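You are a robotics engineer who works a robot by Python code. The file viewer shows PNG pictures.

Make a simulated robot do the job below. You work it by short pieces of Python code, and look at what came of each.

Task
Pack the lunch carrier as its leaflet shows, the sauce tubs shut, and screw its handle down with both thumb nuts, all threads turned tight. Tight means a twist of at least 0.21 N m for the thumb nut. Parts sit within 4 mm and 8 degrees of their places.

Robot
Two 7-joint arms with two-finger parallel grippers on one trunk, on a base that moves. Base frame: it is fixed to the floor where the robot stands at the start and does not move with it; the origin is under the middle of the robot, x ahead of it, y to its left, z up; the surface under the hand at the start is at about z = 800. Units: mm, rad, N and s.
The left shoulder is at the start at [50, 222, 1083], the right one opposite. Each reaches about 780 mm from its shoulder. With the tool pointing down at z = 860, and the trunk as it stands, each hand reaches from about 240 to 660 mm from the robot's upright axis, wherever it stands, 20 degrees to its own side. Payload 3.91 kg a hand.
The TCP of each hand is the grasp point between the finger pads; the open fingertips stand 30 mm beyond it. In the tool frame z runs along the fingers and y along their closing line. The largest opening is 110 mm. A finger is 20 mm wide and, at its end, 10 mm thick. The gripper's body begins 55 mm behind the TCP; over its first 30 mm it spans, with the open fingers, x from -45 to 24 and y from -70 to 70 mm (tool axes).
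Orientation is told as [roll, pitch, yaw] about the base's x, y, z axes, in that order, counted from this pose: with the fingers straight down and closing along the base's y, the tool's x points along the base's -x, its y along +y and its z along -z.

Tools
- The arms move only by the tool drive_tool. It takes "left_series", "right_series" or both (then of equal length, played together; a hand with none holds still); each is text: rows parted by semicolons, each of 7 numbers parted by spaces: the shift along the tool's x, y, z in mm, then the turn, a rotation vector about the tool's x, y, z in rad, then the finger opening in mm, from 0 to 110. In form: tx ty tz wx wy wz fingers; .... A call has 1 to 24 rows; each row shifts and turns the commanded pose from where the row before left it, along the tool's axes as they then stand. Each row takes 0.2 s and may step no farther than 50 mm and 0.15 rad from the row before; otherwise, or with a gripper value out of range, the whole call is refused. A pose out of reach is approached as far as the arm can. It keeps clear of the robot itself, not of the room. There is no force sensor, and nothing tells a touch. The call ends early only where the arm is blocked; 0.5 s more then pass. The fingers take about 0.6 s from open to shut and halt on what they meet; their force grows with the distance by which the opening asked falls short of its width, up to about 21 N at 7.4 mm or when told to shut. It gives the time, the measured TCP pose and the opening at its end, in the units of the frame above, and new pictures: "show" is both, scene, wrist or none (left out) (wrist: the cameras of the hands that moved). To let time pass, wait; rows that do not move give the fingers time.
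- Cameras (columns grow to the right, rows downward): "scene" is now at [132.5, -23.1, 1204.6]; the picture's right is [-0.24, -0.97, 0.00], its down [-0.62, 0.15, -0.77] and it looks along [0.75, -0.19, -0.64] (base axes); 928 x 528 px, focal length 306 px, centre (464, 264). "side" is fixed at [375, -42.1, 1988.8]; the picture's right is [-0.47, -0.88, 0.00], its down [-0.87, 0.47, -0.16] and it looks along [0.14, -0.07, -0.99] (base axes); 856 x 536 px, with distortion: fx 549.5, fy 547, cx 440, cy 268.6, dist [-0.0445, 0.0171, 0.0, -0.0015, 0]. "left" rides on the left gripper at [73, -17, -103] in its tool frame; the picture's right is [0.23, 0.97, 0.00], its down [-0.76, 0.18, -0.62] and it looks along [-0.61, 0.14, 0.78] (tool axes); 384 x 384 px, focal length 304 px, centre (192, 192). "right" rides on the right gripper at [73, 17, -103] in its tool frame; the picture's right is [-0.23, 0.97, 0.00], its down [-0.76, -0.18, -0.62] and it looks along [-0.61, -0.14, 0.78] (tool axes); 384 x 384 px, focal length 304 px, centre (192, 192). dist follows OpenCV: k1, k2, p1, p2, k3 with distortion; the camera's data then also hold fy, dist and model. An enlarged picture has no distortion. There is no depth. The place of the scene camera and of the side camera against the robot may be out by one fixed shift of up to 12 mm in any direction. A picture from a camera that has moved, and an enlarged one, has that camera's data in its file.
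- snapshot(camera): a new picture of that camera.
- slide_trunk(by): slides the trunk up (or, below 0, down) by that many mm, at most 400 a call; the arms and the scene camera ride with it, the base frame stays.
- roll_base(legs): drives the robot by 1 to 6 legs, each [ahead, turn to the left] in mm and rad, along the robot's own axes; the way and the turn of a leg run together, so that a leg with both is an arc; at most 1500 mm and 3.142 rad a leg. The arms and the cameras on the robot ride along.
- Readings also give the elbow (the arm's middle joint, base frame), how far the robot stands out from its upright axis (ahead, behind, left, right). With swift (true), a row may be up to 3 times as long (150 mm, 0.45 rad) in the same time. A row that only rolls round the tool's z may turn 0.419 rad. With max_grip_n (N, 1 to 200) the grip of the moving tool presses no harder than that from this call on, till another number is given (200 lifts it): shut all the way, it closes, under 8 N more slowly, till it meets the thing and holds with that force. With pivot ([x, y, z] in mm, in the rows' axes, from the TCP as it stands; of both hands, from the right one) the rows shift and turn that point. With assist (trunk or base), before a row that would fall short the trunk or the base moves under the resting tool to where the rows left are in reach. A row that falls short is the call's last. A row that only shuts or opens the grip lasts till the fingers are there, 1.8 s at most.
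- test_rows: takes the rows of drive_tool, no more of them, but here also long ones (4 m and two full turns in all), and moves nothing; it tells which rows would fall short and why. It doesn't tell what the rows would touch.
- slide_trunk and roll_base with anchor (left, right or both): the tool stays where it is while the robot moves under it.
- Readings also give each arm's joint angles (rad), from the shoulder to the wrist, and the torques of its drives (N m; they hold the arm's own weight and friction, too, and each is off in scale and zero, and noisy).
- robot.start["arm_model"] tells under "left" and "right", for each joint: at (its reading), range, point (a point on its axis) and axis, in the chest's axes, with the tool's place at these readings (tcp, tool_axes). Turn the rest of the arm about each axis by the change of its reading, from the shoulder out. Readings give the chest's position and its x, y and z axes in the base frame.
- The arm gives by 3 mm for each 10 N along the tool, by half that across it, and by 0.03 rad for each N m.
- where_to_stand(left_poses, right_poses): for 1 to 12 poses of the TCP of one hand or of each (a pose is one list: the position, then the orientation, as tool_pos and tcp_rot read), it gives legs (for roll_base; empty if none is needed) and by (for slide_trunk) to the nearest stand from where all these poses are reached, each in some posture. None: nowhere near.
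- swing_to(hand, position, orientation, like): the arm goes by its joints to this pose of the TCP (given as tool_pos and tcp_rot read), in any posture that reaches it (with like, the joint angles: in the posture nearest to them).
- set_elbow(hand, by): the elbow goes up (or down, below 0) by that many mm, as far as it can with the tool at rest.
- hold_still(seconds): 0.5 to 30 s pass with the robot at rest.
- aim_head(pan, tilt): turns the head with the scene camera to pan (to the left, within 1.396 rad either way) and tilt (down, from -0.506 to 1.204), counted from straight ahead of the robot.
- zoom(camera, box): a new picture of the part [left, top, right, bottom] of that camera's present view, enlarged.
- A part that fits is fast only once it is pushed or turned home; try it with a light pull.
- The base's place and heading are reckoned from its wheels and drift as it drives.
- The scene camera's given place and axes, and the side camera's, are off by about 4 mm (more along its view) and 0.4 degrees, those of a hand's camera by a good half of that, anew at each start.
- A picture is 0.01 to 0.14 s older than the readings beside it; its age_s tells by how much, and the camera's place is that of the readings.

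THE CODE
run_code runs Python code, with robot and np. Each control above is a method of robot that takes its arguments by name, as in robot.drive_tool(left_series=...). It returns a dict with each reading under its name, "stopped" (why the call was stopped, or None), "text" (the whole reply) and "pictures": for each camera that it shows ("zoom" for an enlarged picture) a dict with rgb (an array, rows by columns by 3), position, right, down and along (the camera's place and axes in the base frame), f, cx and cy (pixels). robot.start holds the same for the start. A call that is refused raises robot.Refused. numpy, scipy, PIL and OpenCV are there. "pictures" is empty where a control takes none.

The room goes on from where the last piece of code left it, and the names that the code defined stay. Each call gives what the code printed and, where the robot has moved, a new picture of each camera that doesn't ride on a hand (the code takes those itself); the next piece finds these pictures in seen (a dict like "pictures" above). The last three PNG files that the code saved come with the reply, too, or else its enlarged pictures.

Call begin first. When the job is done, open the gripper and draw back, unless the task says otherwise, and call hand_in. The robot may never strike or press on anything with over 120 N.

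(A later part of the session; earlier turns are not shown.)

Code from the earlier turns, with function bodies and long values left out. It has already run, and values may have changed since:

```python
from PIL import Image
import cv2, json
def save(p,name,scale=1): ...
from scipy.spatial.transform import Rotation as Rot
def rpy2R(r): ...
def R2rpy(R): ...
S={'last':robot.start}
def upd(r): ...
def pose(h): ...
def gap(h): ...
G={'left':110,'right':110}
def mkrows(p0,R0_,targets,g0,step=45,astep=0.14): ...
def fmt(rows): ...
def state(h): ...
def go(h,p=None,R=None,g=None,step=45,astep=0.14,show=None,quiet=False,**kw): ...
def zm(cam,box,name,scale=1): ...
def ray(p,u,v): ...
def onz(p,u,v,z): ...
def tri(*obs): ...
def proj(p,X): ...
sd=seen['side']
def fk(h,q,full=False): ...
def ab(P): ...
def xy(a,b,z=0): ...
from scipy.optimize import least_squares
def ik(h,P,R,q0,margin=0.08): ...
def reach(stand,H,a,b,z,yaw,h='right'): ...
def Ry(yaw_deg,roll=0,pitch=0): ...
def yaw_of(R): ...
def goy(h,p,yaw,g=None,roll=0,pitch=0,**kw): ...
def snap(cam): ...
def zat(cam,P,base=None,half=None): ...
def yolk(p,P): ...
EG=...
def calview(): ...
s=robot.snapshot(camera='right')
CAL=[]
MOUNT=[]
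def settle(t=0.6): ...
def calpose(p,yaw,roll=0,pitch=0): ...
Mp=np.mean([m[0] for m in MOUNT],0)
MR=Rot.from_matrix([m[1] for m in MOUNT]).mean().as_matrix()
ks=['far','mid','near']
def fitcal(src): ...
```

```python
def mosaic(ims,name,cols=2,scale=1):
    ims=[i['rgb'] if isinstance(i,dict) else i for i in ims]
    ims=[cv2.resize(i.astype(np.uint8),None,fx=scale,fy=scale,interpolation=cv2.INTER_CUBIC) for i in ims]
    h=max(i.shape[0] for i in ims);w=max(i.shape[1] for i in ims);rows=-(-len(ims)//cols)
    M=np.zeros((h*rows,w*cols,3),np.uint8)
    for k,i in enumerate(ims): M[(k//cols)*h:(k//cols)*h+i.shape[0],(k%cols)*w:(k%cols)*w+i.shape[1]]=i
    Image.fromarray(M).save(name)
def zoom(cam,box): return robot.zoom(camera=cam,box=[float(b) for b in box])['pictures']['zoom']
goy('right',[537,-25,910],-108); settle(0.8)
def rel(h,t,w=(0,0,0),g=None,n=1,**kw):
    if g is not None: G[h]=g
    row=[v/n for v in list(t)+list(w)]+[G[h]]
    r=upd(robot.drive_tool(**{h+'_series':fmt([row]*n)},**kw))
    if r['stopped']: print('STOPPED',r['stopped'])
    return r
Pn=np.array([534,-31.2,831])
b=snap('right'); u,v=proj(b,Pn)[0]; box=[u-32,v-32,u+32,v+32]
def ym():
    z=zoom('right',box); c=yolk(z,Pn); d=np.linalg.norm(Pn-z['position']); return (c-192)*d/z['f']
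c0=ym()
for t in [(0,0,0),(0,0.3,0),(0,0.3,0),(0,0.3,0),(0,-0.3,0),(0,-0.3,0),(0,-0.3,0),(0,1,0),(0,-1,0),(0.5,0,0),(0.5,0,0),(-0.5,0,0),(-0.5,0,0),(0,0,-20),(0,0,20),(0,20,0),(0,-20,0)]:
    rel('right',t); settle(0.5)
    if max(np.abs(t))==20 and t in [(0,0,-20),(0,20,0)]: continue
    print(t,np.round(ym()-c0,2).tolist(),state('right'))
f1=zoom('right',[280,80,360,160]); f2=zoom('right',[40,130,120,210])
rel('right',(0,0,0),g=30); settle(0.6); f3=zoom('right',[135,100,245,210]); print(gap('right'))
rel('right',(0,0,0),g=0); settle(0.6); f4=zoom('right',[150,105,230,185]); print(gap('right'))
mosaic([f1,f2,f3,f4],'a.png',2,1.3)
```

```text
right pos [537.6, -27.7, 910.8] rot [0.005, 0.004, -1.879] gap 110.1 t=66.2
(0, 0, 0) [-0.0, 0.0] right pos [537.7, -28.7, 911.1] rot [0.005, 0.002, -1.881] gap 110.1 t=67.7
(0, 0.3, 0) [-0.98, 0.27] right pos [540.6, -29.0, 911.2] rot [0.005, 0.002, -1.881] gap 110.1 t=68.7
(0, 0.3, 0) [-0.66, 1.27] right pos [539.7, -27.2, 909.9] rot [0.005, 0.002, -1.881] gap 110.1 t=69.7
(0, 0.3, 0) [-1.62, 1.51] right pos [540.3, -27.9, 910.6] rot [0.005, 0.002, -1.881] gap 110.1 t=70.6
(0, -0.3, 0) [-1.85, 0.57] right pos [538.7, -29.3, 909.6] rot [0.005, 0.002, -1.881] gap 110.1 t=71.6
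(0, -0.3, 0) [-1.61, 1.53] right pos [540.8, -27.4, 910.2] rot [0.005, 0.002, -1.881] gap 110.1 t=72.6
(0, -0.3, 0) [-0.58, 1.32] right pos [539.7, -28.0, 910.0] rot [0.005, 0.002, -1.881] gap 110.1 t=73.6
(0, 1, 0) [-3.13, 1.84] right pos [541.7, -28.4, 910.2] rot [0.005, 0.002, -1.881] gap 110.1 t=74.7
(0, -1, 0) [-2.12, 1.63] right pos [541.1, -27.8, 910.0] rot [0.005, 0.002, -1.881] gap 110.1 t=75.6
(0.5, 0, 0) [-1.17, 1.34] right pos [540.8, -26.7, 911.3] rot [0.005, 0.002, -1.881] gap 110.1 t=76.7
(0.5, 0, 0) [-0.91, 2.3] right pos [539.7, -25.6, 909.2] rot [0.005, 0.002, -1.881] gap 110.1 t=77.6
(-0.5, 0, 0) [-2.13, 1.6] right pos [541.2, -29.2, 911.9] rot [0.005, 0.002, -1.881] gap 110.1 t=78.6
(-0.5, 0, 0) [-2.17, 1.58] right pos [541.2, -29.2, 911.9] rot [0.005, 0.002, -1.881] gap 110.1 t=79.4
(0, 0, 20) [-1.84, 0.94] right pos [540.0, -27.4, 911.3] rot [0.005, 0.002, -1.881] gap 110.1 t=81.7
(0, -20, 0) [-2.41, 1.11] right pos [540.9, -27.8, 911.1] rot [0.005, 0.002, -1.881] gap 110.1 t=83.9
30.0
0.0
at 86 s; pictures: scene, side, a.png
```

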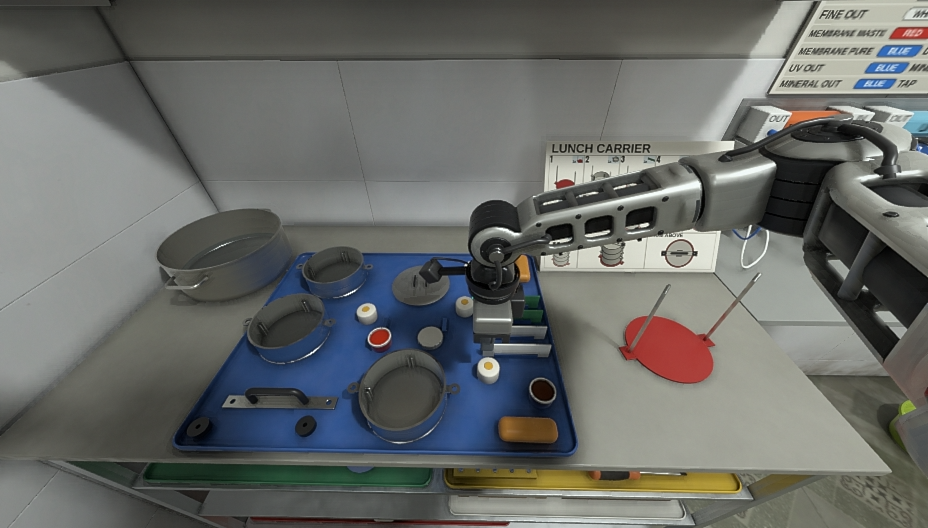

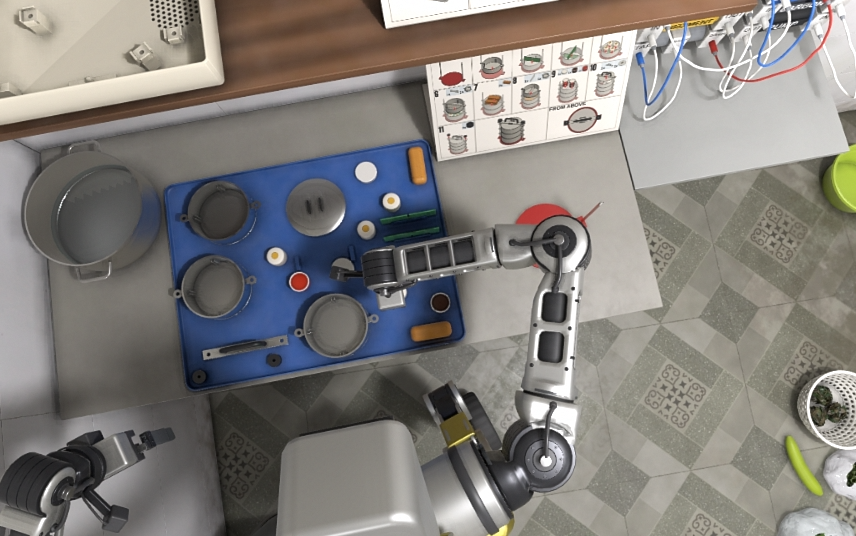

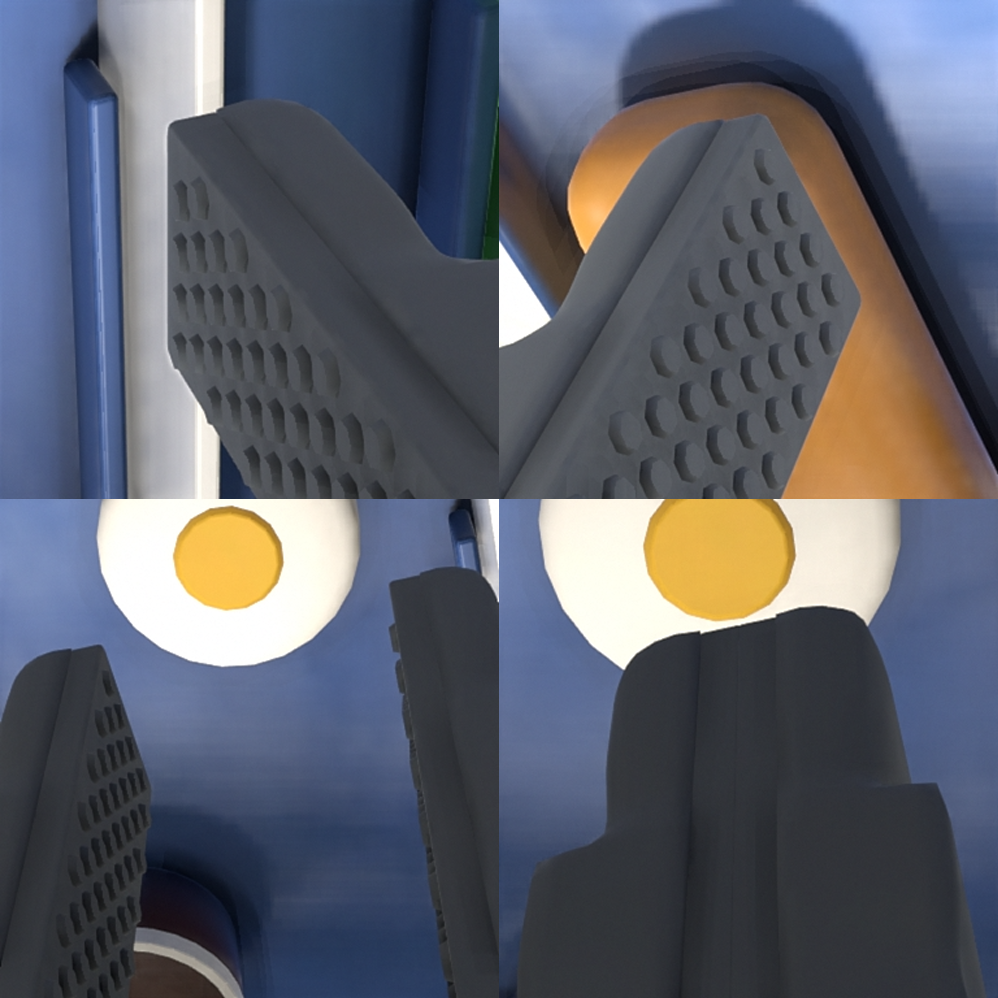

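```python
rel('right',(0,0,0),g=110); settle(0.6)
def ym2():
    z=zoom('right',box); c=yolk(z,Pn); return c
def cam_nom(h,p):
    return p
c0=ym2(); sc_=np.linalg.norm(Pn-b['position'])/(304.3*6)
for by in [3,-3,3,-3,8,-8,8,-8,1,-1]:
    r=upd(robot.slide_trunk(by=by)); settle(0.5)
    print(by,np.round((ym2()-c0)*sc_,2).tolist(),state('right'),S['last']['chest position'])
print('arm')
for t in [(0,0,-3),(0,0,3)]*6:
    rel('right',t); settle(0.5)
    print(t,np.round((ym2()-c0)*sc_,2).tolist(),state('right'),S['last']['chest position'])
```

```text
3 [0.08, -1.21] right pos [540.9, -27.0, 912.9] rot [0.005, 0.002, -1.881] gap 110.2 t=89.2 [135.7, 119.1, 1186.7]
-3 [-0.03, -0.23] right pos [540.0, -29.0, 910.4] rot [0.005, 0.002, -1.881] gap 110.2 t=90.4 [136.1, 118.6, 1182.5]
3 [0.06, -1.65] right pos [540.7, -28.7, 912.6] rot [0.005, 0.002, -1.881] gap 110.2 t=91.7 [136.1, 118.6, 1182.5]
-3 [0.02, -0.19] right pos [539.5, -28.7, 910.0] rot [0.005, 0.002, -1.881] gap 110.2 t=93.0 [136.1, 118.6, 1182.5]
8 [0.19, -3.42] right pos [541.6, -29.3, 917.6] rot [0.005, 0.002, -1.881] gap 110.2 t=94.4 [136.7, 118.5, 1189.6]
-8 [0.01, 0.23] right pos [539.9, -28.4, 909.5] rot [0.005, 0.002, -1.881] gap 110.2 t=95.7 [135.9, 117.9, 1184.0]
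8 [0.05, -3.22] right pos [540.9, -28.9, 918.5] rot [0.005, 0.002, -1.881] gap 110.2 t=97.0 [136.2, 118.8, 1188.8]
-8 [-0.09, 0.14] right pos [541.4, -29.1, 909.6] rot [0.005, 0.002, -1.881] gap 110.2 t=98.4 [136.5, 117.1, 1184.3]
1 [-0.11, -0.33] right pos [541.2, -28.2, 911.3] rot [0.005, 0.002, -1.881] gap 110.2 t=99.4 [136.5, 117.1, 1184.3]
-1 [-0.11, 0.1] right pos [541.5, -29.1, 909.8] rot [0.005, 0.002, -1.881] gap 110.2 t=100.5 [136.5, 117.1, 1184.3]
arm
(0, 0, -3) [-0.08, -1.15] right pos [541.1, -28.6, 913.5] rot [0.005, 0.002, -1.881] gap 110.2 t=101.5 [136.5, 117.1, 1184.3]
(0, 0, 3) [-0.07, 0.13] right pos [540.9, -28.4, 909.6] rot [0.005, 0.002, -1.881] gap 110.2 t=102.5 [136.5, 117.1, 1184.3]
(0, 0, -3) [-0.07, -0.86] right pos [540.8, -27.4, 911.3] rot [0.005, 0.002, -1.881] gap 110.2 t=103.6 [136.5, 117.1, 1184.3]
(0, 0, 3) [-0.07, 0.15] right pos [540.6, -27.3, 909.6] rot [0.005, 0.002, -1.881] gap 110.2 t=104.6 [136.5, 117.1, 1184.3]
(0, 0, -3) [-0.05, -0.83] right pos [541.4, -29.2, 913.0] rot [0.005, 0.002, -1.881] gap 110.2 t=105.6 [136.5, 117.1, 1184.3]
(0, 0, 3) [-0.05, 0.45] right pos [540.9, -28.0, 909.4] rot [0.005, 0.002, -1.881] gap 110.2 t=106.5 [136.5, 117.1, 1184.3]
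(0, 0, -3) [-0.05, -0.83] right pos [540.1, -27.9, 912.1] rot [0.005, 0.002, -1.881] gap 110.2 t=107.5 [136.5, 117.1, 1184.3]
(0, 0, 3) [1.01, -0.2] right pos [539.9, -27.7, 910.7] rot [0.005, 0.002, -1.881] gap 110.2 t=108.5 [136.5, 117.1, 1184.3]
(0, 0, -3) [0.98, -1.48] right pos [540.5, -27.8, 912.7] rot [0.005, 0.002, -1.881] gap 110.2 t=109.5 [136.5, 117.1, 1184.3]
(0, 0, 3) [0.03, 0.05] right pos [540.5, -28.2, 910.4] rot [0.005, 0.002, -1.881] gap 110.2 t=110.5 [136.5, 117.1, 1184.3]
(0, 0, -3) [0.01, -1.24] right pos [541.5, -28.6, 913.7] rot [0.005, 0.002, -1.881] gap 110.2 t=111.5 [136.5, 117.1, 1184.3]
(0, 0, 3) [0.05, 0.07] right pos [541.3, -28.7, 909.3] rot [0.005, 0.002, -1.881] gap 110.2 t=112.5 [136.5, 117.1, 1184.3]
at 113 s; pictures: scene, side, 257_zoom.png, 260_zoom.png, 263_zoom.png
```

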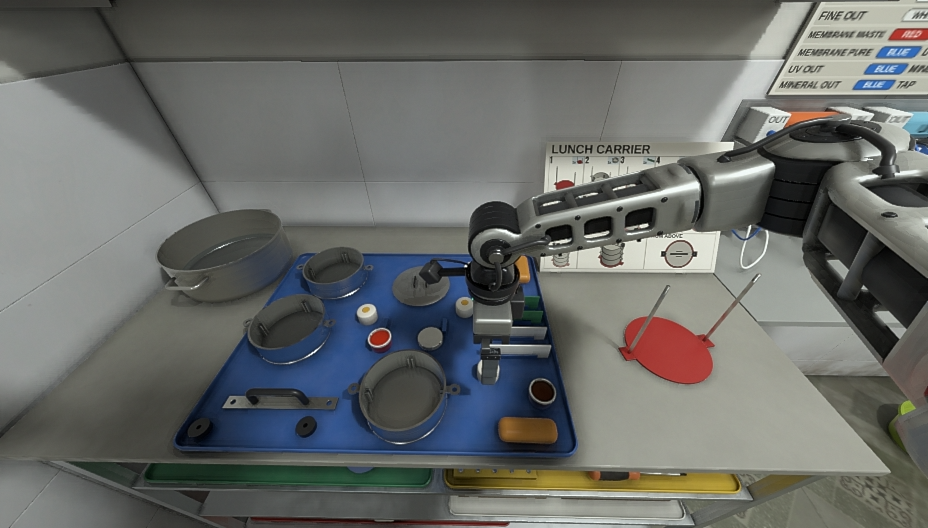

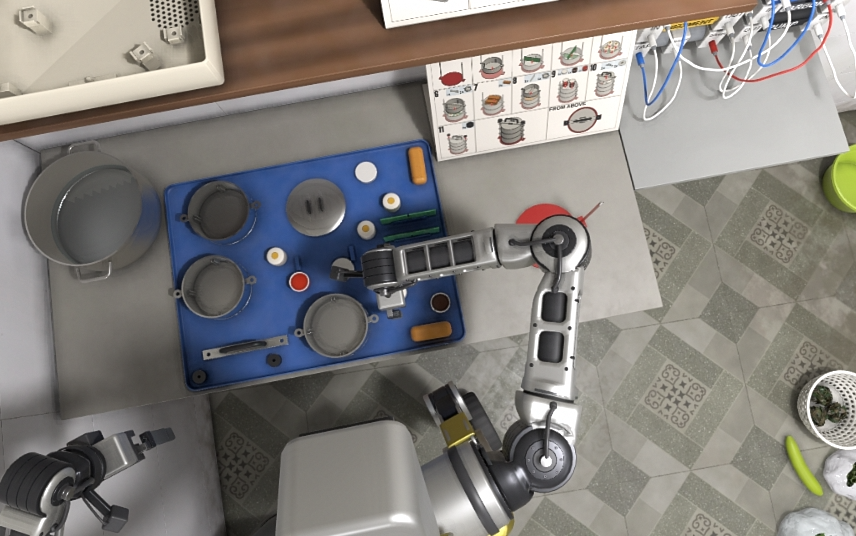

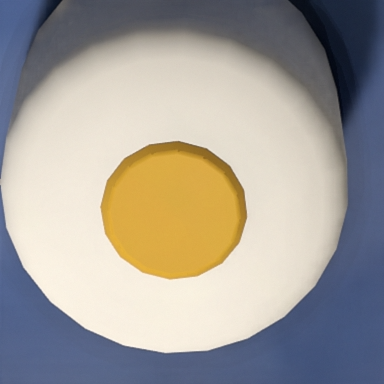

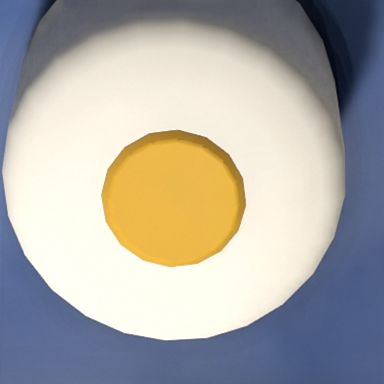

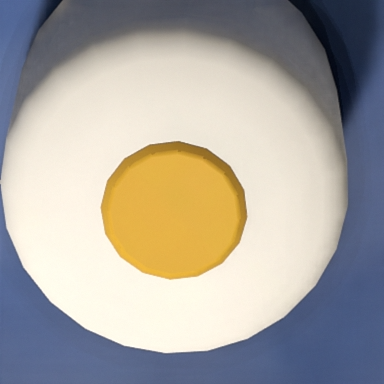

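```python
FC=[(f1,170,122,1,110.1,1),(f1,169,358,-1,110.1,1),(f2,266,114,1,110.1,-1),(f2,361,298,-1,110.1,-1),(f3,103,147,1,30,-1),(f3,150,287,-1,30,-1),(f3,390,81,1,30,1),(f4,239,126,1,0,1)]
def toolfromcam(cam,Mp_=None,MR_=None):
    Rc=np.c_[cam['right'],cam['down'],cam['along']]; Rc=Rot.from_matrix(Rc).as_matrix()
    R=Rc@(MR if MR_ is None else MR_).T; return np.array(cam['position'])-R@(Mp if Mp_ is None else Mp_),R
def avgpose(P1,R1,P2,R2): return (P1+P2)/2, Rot.from_matrix([R1,R2]).mean().as_matrix()
def fit2(usef=True):
    def f(x):
        mp=Mp+x[:3]; mr=Rot.from_rotvec(x[3:6]).as_matrix()@MR; res=[]
        for c in CAL:
            cam=c['cam']; X=x[9+3*ks.index(c['k']):][:3]
            P,R=avgpose(*toolfromcam(cam),c['P'],c['R'])
            y=(R@mr).T@(X-(P+R@mp))
            res+= [(y[0]-y[2]*(c['uv'][0]-cam['cx'])/cam['f'])/0.4, (y[1]-y[2]*(c['uv'][1]-cam['cy'])/cam['f'])/0.4]
        if usef:
          for (cam,u,v,sx,g,sy) in FC:
            y=mr.T@(np.array([sx*(10+x[6]),sy*(g/2+x[7]),30+x[8]])-mp)
            res+= [(y[0]-y[2]*(u/1.3-cam['cx'])/cam['f'])/0.15, (y[1]-y[2]*(v/1.3-cam['cy'])/cam['f'])/0.15]
        return np.r_[res,x[:3]/2.5,x[3:6]/0.005,x[6:9]/0.7]
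    s=least_squares(f,np.r_[np.zeros(9),np.concatenate([EG[k] for k in ks])])
    sd_=np.sqrt(np.diag(np.linalg.inv(s.jac.T@s.jac)))
    print(np.round(s.x[:3],2).tolist(),np.round(s.x[3:6],4).tolist(),np.round(s.x[6:9],2).tolist(),np.round(s.x[9:],2).tolist()); print(' sd',np.round(sd_,3).tolist()); print(' res',np.round(s.fun,1).tolist())
    return s
s0=fit2(False); s1=fit2(True)
```

```text
[1.32, -0.12, -2.34] [0.0018, 0.0003, 0.0008] [-0.0, -0.0, 0.0] [716.51, -110.79, 831.3, 687.08, -34.32, 831.25, 534.1, -31.23, 830.94]
 sd [0.574, 0.527, 0.657, 0.002, 0.002, 0.002, 0.7, 0.7, 0.7, 0.254, 0.297, 0.81, 0.205, 0.197, 0.62, 0.141, 0.131, 0.555]
 res [0.4, 0.9, -0.6, 1.6, -0.5, 0.9, 0.1, -0.0, -0.8, -0.9, -0.9, 0.4, -0.3, 0.2, 0.2, -0.3, 0.2, -0.3, 1.0, -0.8, -0.3, 0.1, -0.8, -0.2, 0.1, 0.4, 0.3, 0.5, 0.5, -0.1, 0.9, 0.1, 0.2, -0.3, -0.1, -1.1, -1.0, -0.4, 1.1, 0.1, -0.8, -0.7, 0.8, -0.3, 0.3, 0.4, 0.5, -0.0, -0.9, 0.4, 0.1, 0.2, -0.0, -0.0, 0.0]
[0.01, -0.77, -2.18] [0.0002, 0.0041, -0.0002] [-0.42, 0.52, 0.26] [716.23, -110.46, 831.96, 686.85, -34.43, 831.55, 534.12, -31.31, 831.41]
 sd [0.303, 0.203, 0.511, 0.001, 0.001, 0.001, 0.065, 0.088, 0.467, 0.226, 0.265, 0.737, 0.192, 0.177, 0.558, 0.132, 0.123, 0.485]
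 res [0.5, 0.5, -0.6, 2.0, -0.9, 1.2, 0.7, -0.3, -0.6, -0.2, -0.4, -0.2, -0.3, -0.2, 0.2, -0.2, 0.1, -0.6, 1.7, -0.8, 0.0, 0.0, -0.3, -0.3, -0.1, 0.3, 0.0, 0.0, 0.6, -0.1, 0.8, -0.7, 0.2, -0.4, 0.5, -1.2, -0.8, -1.0, 1.4, -0.2, -0.8, -0.8, 1.5, -1.1, -0.1, 1.1, -1.4, 1.2, -1.1, -2.5, -1.5, -0.7, -0.3, 0.6, -0.0, -1.6, 1.2, 2.6, -2.2, 2.0, 4.0, -0.4, 0.0, -0.3, -0.9, 0.0, 0.8, -0.0, -0.6, 0.7, 0.4]
at 113 s; pictures: none, as the robot has not moved
```

```python
MP={'right':Mp+np.array([0.2,-0.7,-2.2])}; MRt={'right':Rot.from_rotvec([0.0004,0.0035,0]).as_matrix()@MR}
NOM={'right':(Mp,MR)}
CMD={'right':[np.array([540.7,-28.2,909.8]),rpy2R([0.002,0.001,-1.883])],'left':list(pose('left'))}
def blend(h,k=0.3):
    P,R=pose(h); c=CMD[h]
    c[0]=c[0]+k*(P-c[0]); c[1]=Rot.from_rotvec(k*0.7*Rot.from_matrix(R@c[1].T).as_rotvec()).as_matrix()@c[1]
def resync(h): settle(0.5); CMD[h]=list(pose(h))
def send(h,rows,**kw):
    for i in range(0,len(rows),24):
        r=upd(robot.drive_tool(**{h+'_series':fmt(rows[i:i+24])},**kw))
        odd=[l for l in r['text'].split('\n') if 'out of reach' in l or 'block' in l or 'short' in l]
        if r['stopped'] or odd:
            print('!!',r['stopped'],odd); resync(h); S['bad']=True; return r
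    S['bad']=False
    return r
def path(h,targets,step=40,astep=0.14,k=0.3,quiet=False,wait=0.5,**kw):
    p0,Rc=CMD[h]; T=[]
    for t in targets:
        p,R,g=t
        if g is not None: G[h]=g
        T.append((np.array(p,float),R,G[h]))
    rows=mkrows(p0,Rc,T,G[h],step,astep)
    r=send(h,rows,**kw)
    if not S['bad']:
        CMD[h]=[T[-1][0].copy(),T[-1][1].copy()]
        if wait: settle(wait)
        if k: blend(h,k)
    if not quiet: print(state(h))
    if S['bad']: raise RuntimeError('move fell short')
    return r
def curyaw(h):
    y=yaw_of(CMD[h][1])
    if h=='right' and y>35: y-=360
    if h=='left' and y<-35: y+=360
    return y
def mv(p=None,yaw=None,g=None,roll=0,pitch=0,h='right',R=None,**kw):
    p0,Rc=CMD[h]; p=p0 if p is None else np.array(p,float); T=[]
    if R is None:
        if yaw is None: R=Rc
        else:
            R=Ry(yaw,roll,pitch); y0=curyaw(h)
            if abs(yaw-y0)>150: T.append(((p0+p)/2,Ry((y0+yaw)/2),g))
    T.append((p,R,g)); return path(h,T,**kw)
def dmv(d,dyaw=0,h='right',k=0,**kw):
    return mv(CMD[h][0]+np.array(d,float),R=Rot.from_euler('z',dyaw,degrees=True).as_matrix()@CMD[h][1],h=h,k=k,**kw)
def grip(g,h='right',**kw):
    G[h]=g; r=send(h,[[0,0,0,0,0,0,g]],**kw); settle(0.5); print('gap',gap(h)); return gap(h)
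def slide(by):
    r=upd(robot.slide_trunk(by=float(by)))
    if r['stopped']: print('!!',r['stopped'])
    for h in CMD: CMD[h][0]=CMD[h][0]+np.array([0,0,by])
    settle(0.5); return r
def fix(p,h='right'):
    """hand picture with calibrated camera pose; also holds the tool pose estimate"""
    P,R=avgpose(*toolfromcam(p,*NOM[h]),*pose(h)); q=dict(p); Rc=R@MRt[h]
    q.update(position=P+R@MP[h],right=Rc[:,0],down=Rc[:,1],along=Rc[:,2],P=P,R=R); return q
def intool(p,h='right'):
    q=dict(p); Rc=MRt[h]; q.update(position=MP[h],right=Rc[:,0],down=Rc[:,1],along=Rc[:,2]); return q
def hs(h='right'): return fix(snap(h),h)
def hz(P,half=32,h='right',base=None):
    z=zat(h,P,base if base is not None else hs(h),half); return None if z is None else fix(z,h)
def circ(c,r,n=72,R=np.eye(3),a0=0,a1=360):
    t=np.radians(np.linspace(a0,a1,n)); return np.array(c,float)+(np.c_[np.cos(t),np.sin(t),0*t]*r)@R.T
def draw(p,curves=(),pts=(),scale=2,grid=0):
    im=cv2.resize(p['rgb'].astype(np.uint8),None,fx=scale,fy=scale,interpolation=cv2.INTER_CUBIC)
    cols=[(0,255,0),(255,0,255),(0,255,255),(255,255,0),(255,128,0)]
    for i,c in enumerate(curves):
        uv=proj(p,c)*scale-0.5
        cv2.polylines(im,[np.round(np.clip(uv,-1e5,1e5)*16).astype(np.int32)],False,cols[i%5],1,cv2.LINE_AA,4)
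    for i,c in enumerate(pts):
        u,v=proj(p,c)[0]*scale-0.5; cv2.drawMarker(im,(int(round(u)),int(round(v))),cols[i%5],cv2.MARKER_CROSS,12,1)
    return im
def put(im,name): Image.fromarray(im).save(name)
mv([540,-28,990],-108)
mv([535,125,990],-108); v1=hs(); put(draw(v1),'a.png')
mv([535,105,990],-200); v2=hs(); put(draw(v2),'b.png')
```

```text
right pos [539.2, -28.2, 990.5] rot [0.005, 0.002, -1.881] gap 110.2 t=114.1
right pos [535.9, 123.7, 994.1] rot [0.002, 0.005, -1.882] gap 110.2 t=115.8
right pos [534.9, 104.7, 989.7] rot [-0.001, 0.0, 2.793] gap 110.2 t=119.0
at 119 s; pictures: scene, side, a.png, b.png
```

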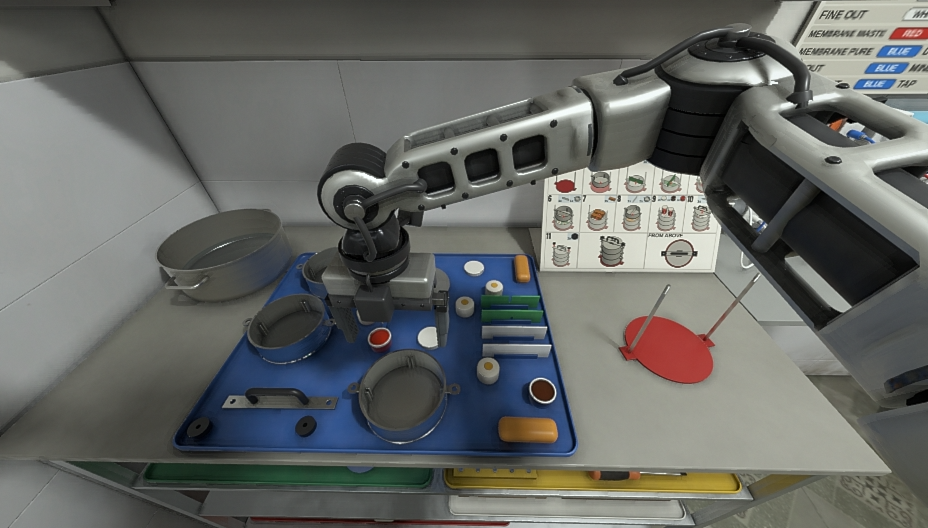

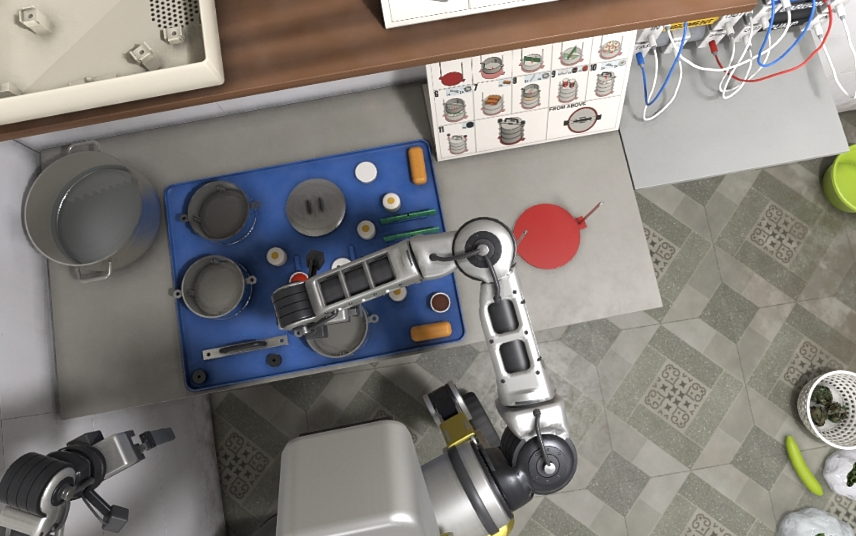

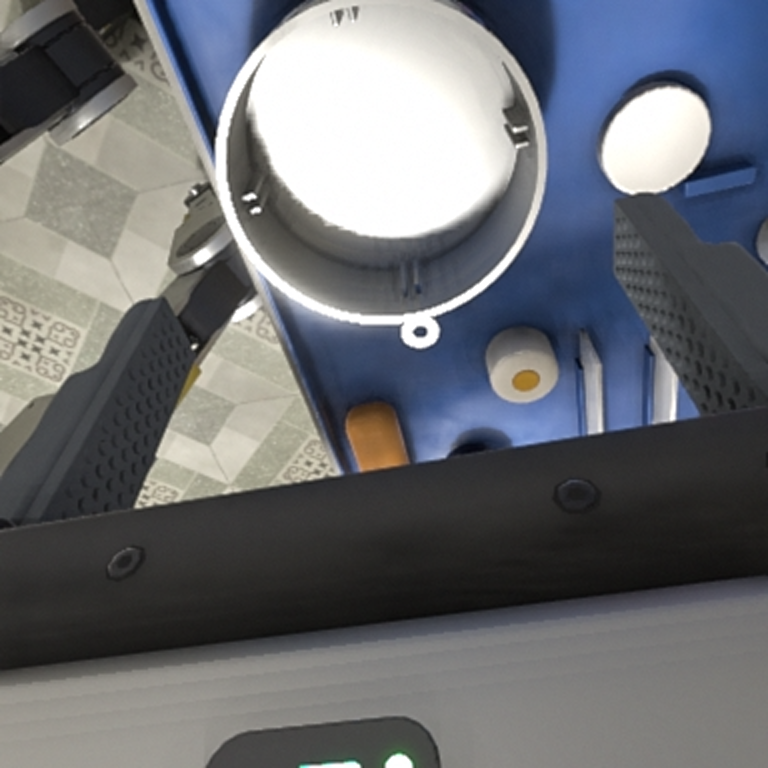

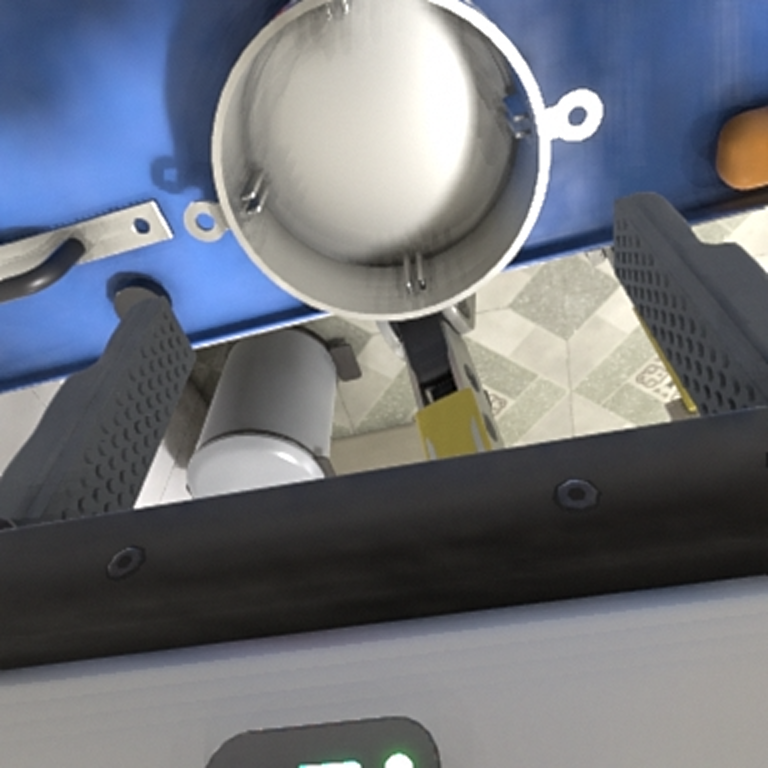

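```python
for uv in [(290,328),(345,360),(238,350),(335,365)]: print('bin foot',onz(v2,uv[0]/2,uv[1]/2,0))
for zz in (300,400,500): print(zz,onz(v2,255/2,436/2,zz),onz(v2,330/2,475/2,zz),onz(sd,285,511,zz))
def fitcircle(views,c0,r0,search=6,fixz=False,fixr=False,pol=0,n=90,iters=3,mask=None,chan=None,Rm=np.eye(3),verbose=True,thr=4):
    """edge fit of a level circle. pol=+1: brighter outside, -1: brighter inside, 0: either"""
    x=np.r_[np.array(c0,float),r0]
    imgs=[cv2.GaussianBlur((v['rgb'].astype(np.float32) if chan is None else chan(v['rgb'].astype(np.float32))),(0,0),0.8) for v in views]
    t=np.linspace(0,2*np.pi,n,endpoint=False); U=np.c_[np.cos(t),np.sin(t),0*t]@Rm.T; Tn=np.c_[-np.sin(t),np.cos(t),0*t]@Rm.T
    for it in range(iters):
        sr=max(2.5,search/(1.6**it)); obs=[]
        for vi,(v,im) in enumerate(zip(views,imgs)):
            P=x[:3]+U*x[3]; uv=proj(v,P); tg=proj(v,P+Tn*0.1)-uv; tg/=np.linalg.norm(tg,axis=1)[:,None]
            nr=np.c_[tg[:,1],-tg[:,0]]; out=proj(v,P+U*0.1)-uv; nr*=np.sign((nr*out).sum(1))[:,None]
            ss=np.arange(-sr,sr+0.01,0.25); H,W=im.shape[:2]
            X=(uv[:,None,0]+ss[None]*nr[:,None,0]-0.5).astype(np.float32); Y=(uv[:,None,1]+ss[None]*nr[:,None,1]-0.5).astype(np.float32)
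            pr=cv2.remap(im,X,Y,cv2.INTER_CUBIC)
            if pr.ndim==2: pr=pr[...,None]
            g=(pr[:,4:]-pr[:,:-4]); gs=np.sqrt((g**2).mean(2)) if pol==0 else pol*g.mean(2)
            ok=(X.min(1)>1)&(X.max(1)<W-2)&(Y.min(1)>1)&(Y.max(1)<H-2)
            if mask is not None: ok&=mask(vi,np.degrees(t),uv)
            idx=[];E=[];N=[]
            for i in np.where(ok)[0]:
                j=gs[i].argmax()
                if gs[i,j]<thr or j==0 or j==gs.shape[1]-1: continue
                idx.append(i);E.append(uv[i]+ss[j+2]*nr[i]);N.append(nr[i])
            if idx: obs.append((v,np.array(idx),np.array(E),np.array(N)))
        x0=x.copy()
        def f(y):
            res=[((proj(v,y[:3]+U[idx]*y[3])-E)*N).sum(1) for v,idx,E,N in obs]
            return np.r_[np.concatenate(res),(y[2]-c0[2])*(300 if fixz else 0.01),(y[3]-r0)*(300 if fixr else 0.01)]
        s=least_squares(f,x,loss='soft_l1' if it==0 else 'cauchy',f_scale=0.7); x=s.x
        if fixz: x[2]=c0[2]
        if fixr: x[3]=r0
    if verbose: print('circle',np.round(x,2).tolist(),'n',[len(o[1]) for o in obs],'med res',np.round(np.median(np.abs(s.fun[:-2])),2))
    return x
E1,e=tri((v1,421/2,331/2),(v2,579/2,115/2)); print(E1,e)
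E2=onz(v2,205/2,221/2,E1[2]); print(E2,np.linalg.norm(E1-E2),(E1+E2)/2)
cA=(E1+E2)/2+[0,0,6]
xo=fitcircle([v1,v2],cA,65,pol=-1,search=5)
xi=fitcircle([v1,v2],xo[:3],xo[3]-3,pol=1,search=3,fixz=True)
za1=hz(E1); za2=hz(E2); zr1=hz([550,170,835],32); zr2=hz([478,133,835],32)
mosaic([draw(za1,[circ(E1,4.5),circ(xo[:3],xo[3])],scale=1.3),draw(za2,[circ(E2,4.5),circ(xo[:3],xo[3])],scale=1.3),draw(zr1,scale=1.3),draw(zr2,scale=1.3)],'a.png')
```

```text
bin foot [111.3 623.4   0. ]
bin foot [-22.  573.8   0. ]
bin foot [128.5 755.3   0. ]
bin foot [-21.1 600.6   0. ]
300 [ 98.7 666.3 300. ] [-55.8 613.6 300. ] [188.  573.5 300. ]
400 [161.5 590.5 400. ] [ 26.5 544.4 400. ] [199.1 537.1 400. ]
500 [224.4 514.7 500. ] [108.8 475.3 500. ] [210.1 500.6 500. ]
[503.7  36.  843.8] [0.8, 0.8]
[550.4 188.5 843.8] 159.46772656498513 [527.1 112.2 843.8]
circle [527.14, 112.26, 854.39, 66.55] n [76, 73] med res 0.25
circle [527.45, 112.55, 854.39, 62.56] n [72, 80] med res 0.5
at 119 s; pictures: a.png
```

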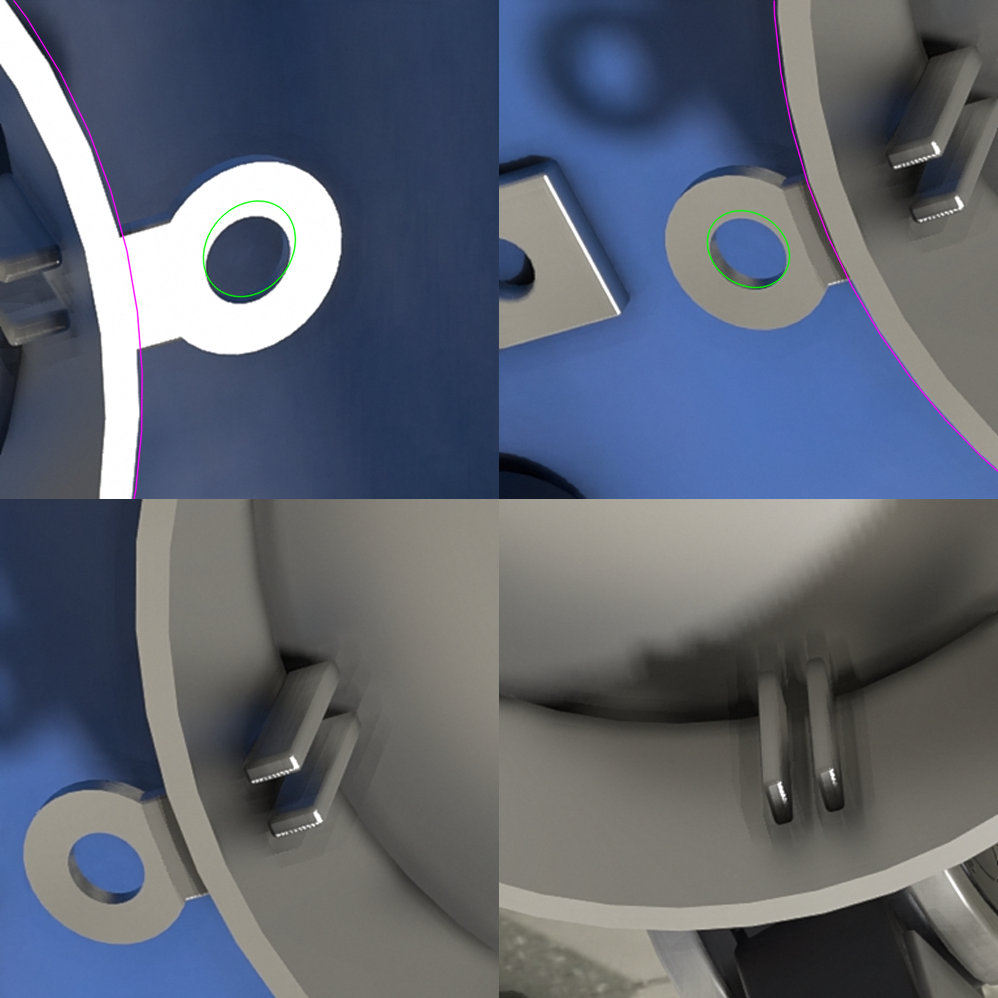

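```python
RL=np.array([498.,-299,981]); RR=np.array([478.,-456,981])
mv([535,105,1060],-200)
RV=[]
def rodviews():
    b=hs(); out=[]
    for P in (RL,RR):
        z=hz(P,32,base=b); out.append(z)
    RV.append((b,out)); return b,out
mv([465,-378,1110],-187); b1,o1=rodviews()
mv([512,-378,1110],-7); b2,o2=rodviews()
mosaic([draw(b1,pts=[RL,RR],scale=1.3),draw(b2,pts=[RL,RR],scale=1.3)],'a.png')
mosaic([draw(z,pts=[RL,RR],scale=1.3) for z in o1+o2 if z is not None],'b.png')
```

```text
right pos [534.9, 105.7, 1062.1] rot [-0.001, 0.0, 2.794] gap 110.2 t=120.4
right pos [466.5, -380.5, 1105.6] rot [-0.005, -0.001, 3.018] gap 110.2 t=123.9
right pos [511.3, -377.7, 1110.8] rot [-0.001, 0.002, -0.123] gap 110.2 t=129.5
at 130 s; pictures: scene, side, a.png, b.png
```

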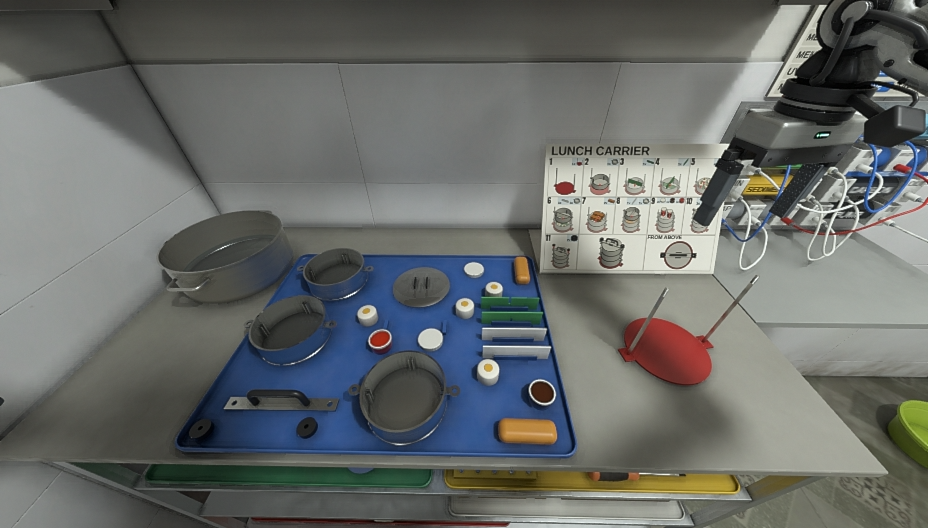

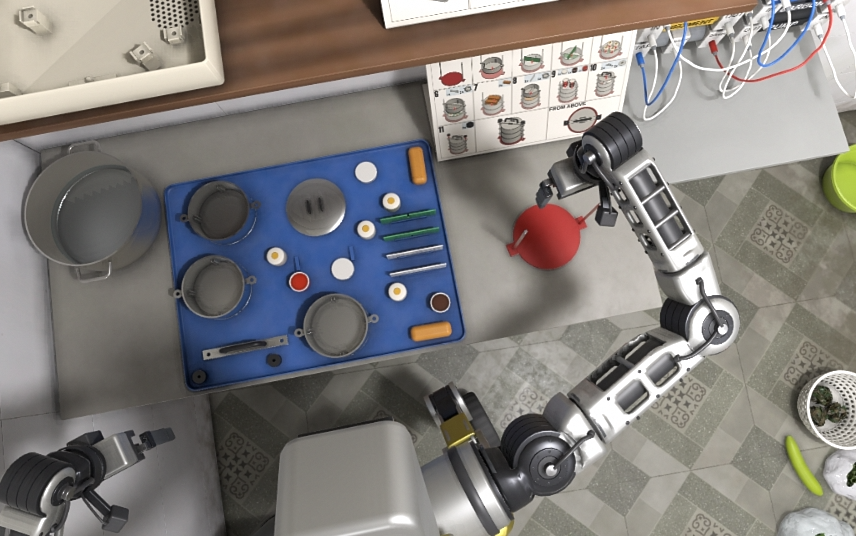

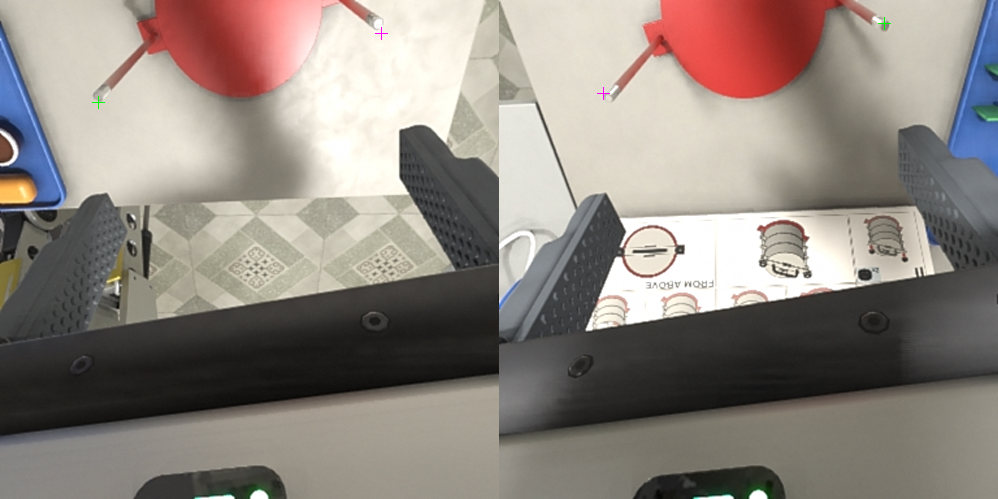

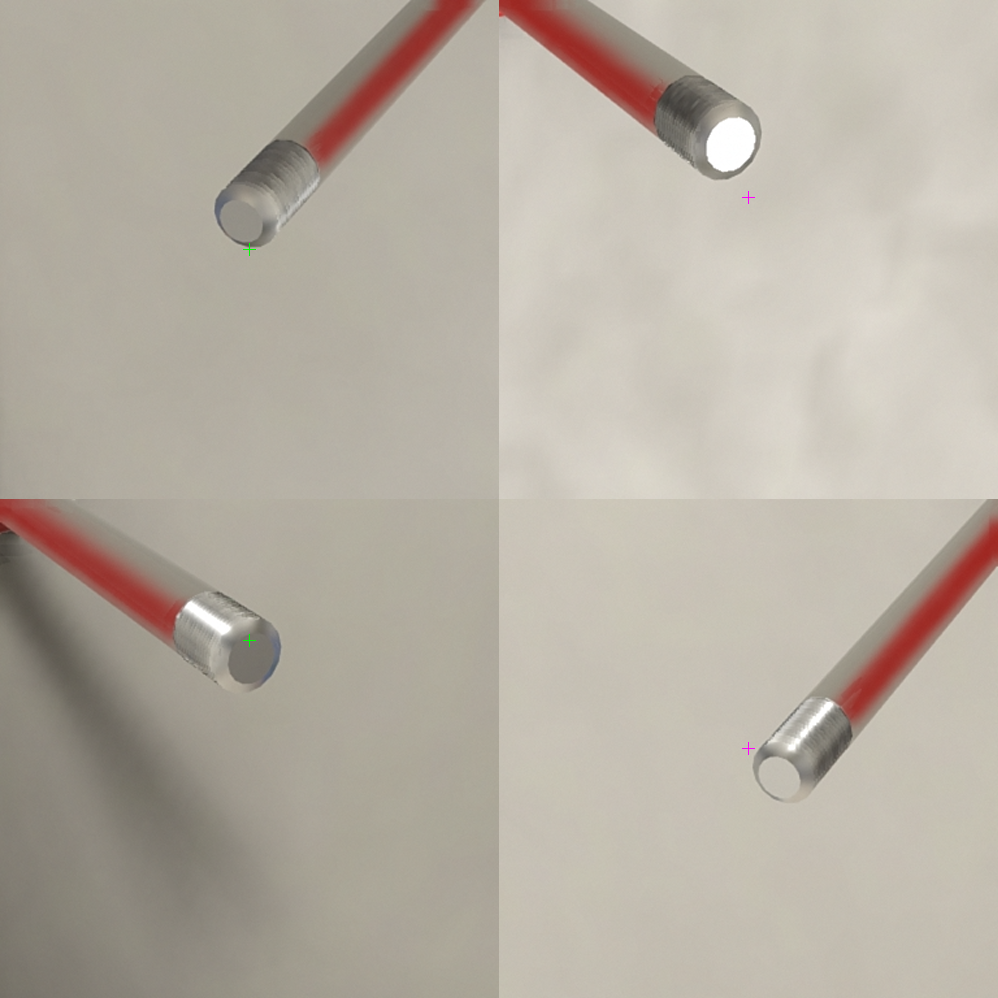

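```python
RL,e1=tri((o1[0],240/1.3,220/1.3),(o2[0],251/1.3,161/1.3)); RR,e2=tri((o1[1],232/1.3,144/1.3),(o2[1],280/1.3,279/1.3))
print(RL,e1,RR,e2,np.linalg.norm(RL-RR),np.degrees(np.arctan2(*(RL-RR)[1::-1])))
print('tip face dia',np.linalg.norm(onz(o1[1],207/1.3,144/1.3,RR[2])-onz(o1[1],256/1.3,144/1.3,RR[2])),'rod dia',np.linalg.norm(onz(o1[1],240/1.3,105/1.3,RR[2]-1.5)-onz(o1[1],213/1.3,177/1.3,RR[2]-1.5)))
CC=(RL+RR)/2
xb=fitcircle([b1,b2],[CC[0],CC[1],808],72,search=6,chan=lambda a:a[...,0]-a[...,1],pol=-1)
print(S['last']['text'])
zs=zat('scene',CC+[0,0,-30]); zs2=zat('side',RL)
put(draw(zs,pts=[RL,RR],scale=1),'a.png'); put(draw(zs2,pts=[RL,RR],scale=1),'b.png')
```

```text
[ 500.2 -298.4  978.2] [0.0, 0.0] [ 481.9 -455.9  978.2] [0.1, 0.1] 158.5182157140934 83.3558649301569
tip face dia 4.202536489939639 rod dia 5.6019110965588705
circle [490.76, -377.34, 794.58, 76.03] n [43, 46] med res 0.24
time_s: 129.5
left_tool_pos: [464.8, 453.9, 1111.4]
left_tcp_rot: [0.0, -0.001, 0.006]
left_finger_gap: 109.9
left_joint angles: [1.888, 1.388, -1.499, 2.119, -1.314, 1.862, -2.368]
left_joint torques: [4.36, -2.26, 5.92, -1.74, 0.04, -0.03, -0.04]
left_elbow: [254.6, 627.8, 1211.7]
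right_tool_pos: [511.3, -377.7, 1110.8]
right_tcp_rot: [-0.001, 0.002, -0.123]
right_finger_gap: 110.2
right_joint angles: [1.817, 1.457, -1.473, 1.587, -1.536, 1.913, -2.875]
right_joint torques: [8.03, -2.47, 5.82, -0.42, 0.09, 0.05, -0.19]
right_elbow: [238.8, -397.2, 1204.3]
trunk travel left (down, up): [-430.0, 52.0]
robot x, y, heading: [134.3, 118.1, 0.007]
stands out: [420.0, 293.0, 574.0, 569.0]
chest position: [136.9, 118.8, 1188.8]
chest axes: [[1.0, 0.005, 0.0], [-0.005, 1.0, 0.0], [0.0, 0.0, 1.0]]
head pan, tilt: [-0.3, 0.7]
at 130 s; pictures: a.png, b.png
```

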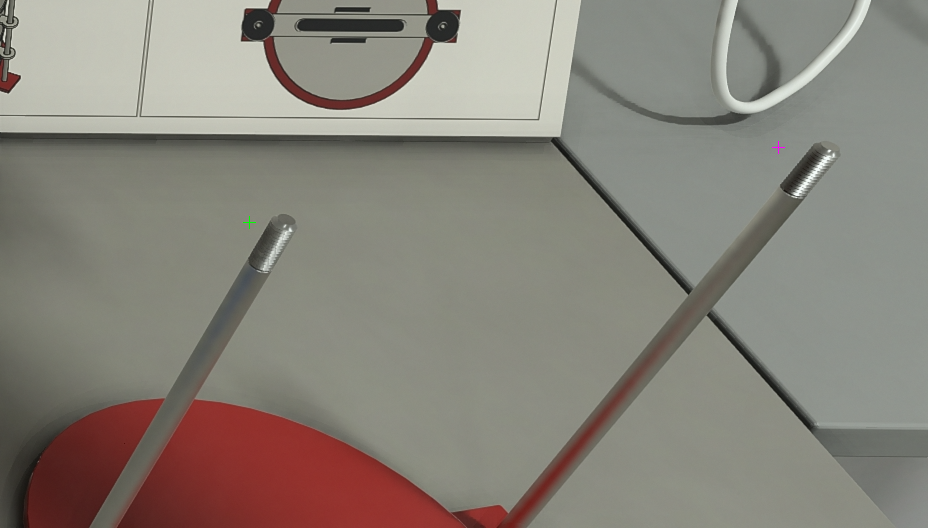

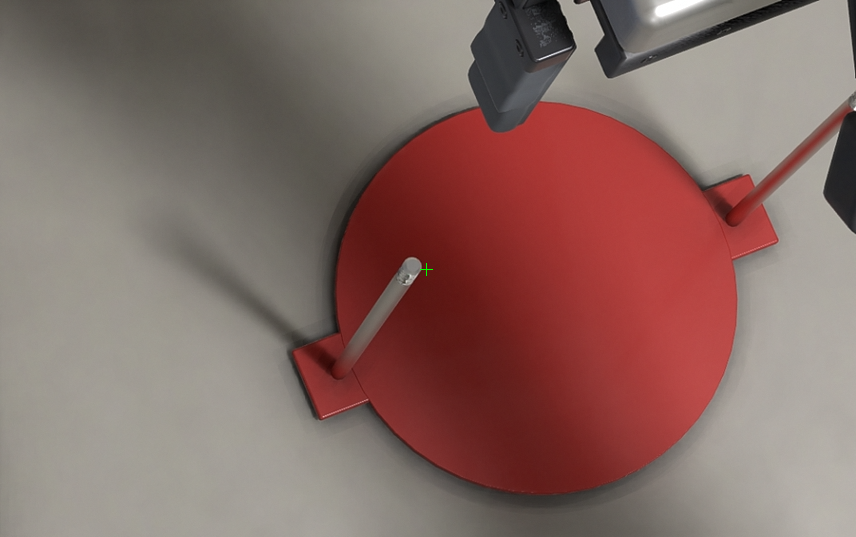

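```python
E1=onz(za1,247/1.3,260/1.3,844); E2=onz(za2,249/1.3,253/1.3,844); print(E1,E2,np.linalg.norm(E1-E2))
aA=np.degrees(np.arctan2(*(E2-E1)[1::-1])); print(aA)
cA=xo[:3].copy()
def u2(deg): return np.array([np.cos(np.radians(deg)),np.sin(np.radians(deg)),0])
yawA=aA-180+32; gp=cA+64.3*u2(yawA+90)
mv([540,-100,1060],-60,g=26)
mv([gp[0],gp[1],960],yawA)
mv([gp[0],gp[1],895],yawA)
v=hs(); xc=fitcircle([v],cA,66.4,fixz=True,fixr=True,search=5,mask=lambda vi,t,uv:(uv[:,1]<215)&((uv[:,0]<140)|(uv[:,1]<100)))
print(v['P'],gp)
put(draw(v,[circ(cA,66.4),circ(E2,4.3)],[gp]),'a.png')
put(draw(zat('scene',gp),scale=1),'b.png')
```

```text
[503.   36.6 844. ] [550.2 188.8 844. ] 159.3034713427158
72.77300349799148
right pos [541.9, -97.6, 1058.9] rot [-0.002, 0.001, -1.041] gap 26.3 t=132.1
right pos [589.9, 128.2, 961.2] rot [0.0, -0.003, -1.317] gap 26.3 t=134.6
right pos [588.8, 129.3, 894.2] rot [0.0, -0.003, -1.317] gap 26.3 t=135.8
circle [527.06, 111.07, 854.39, 66.4] n [21] med res 0.09
[589.1 128.5 894.7] [589.3 128.7 854.4]
at 136 s; pictures: scene, side, a.png, b.png
```

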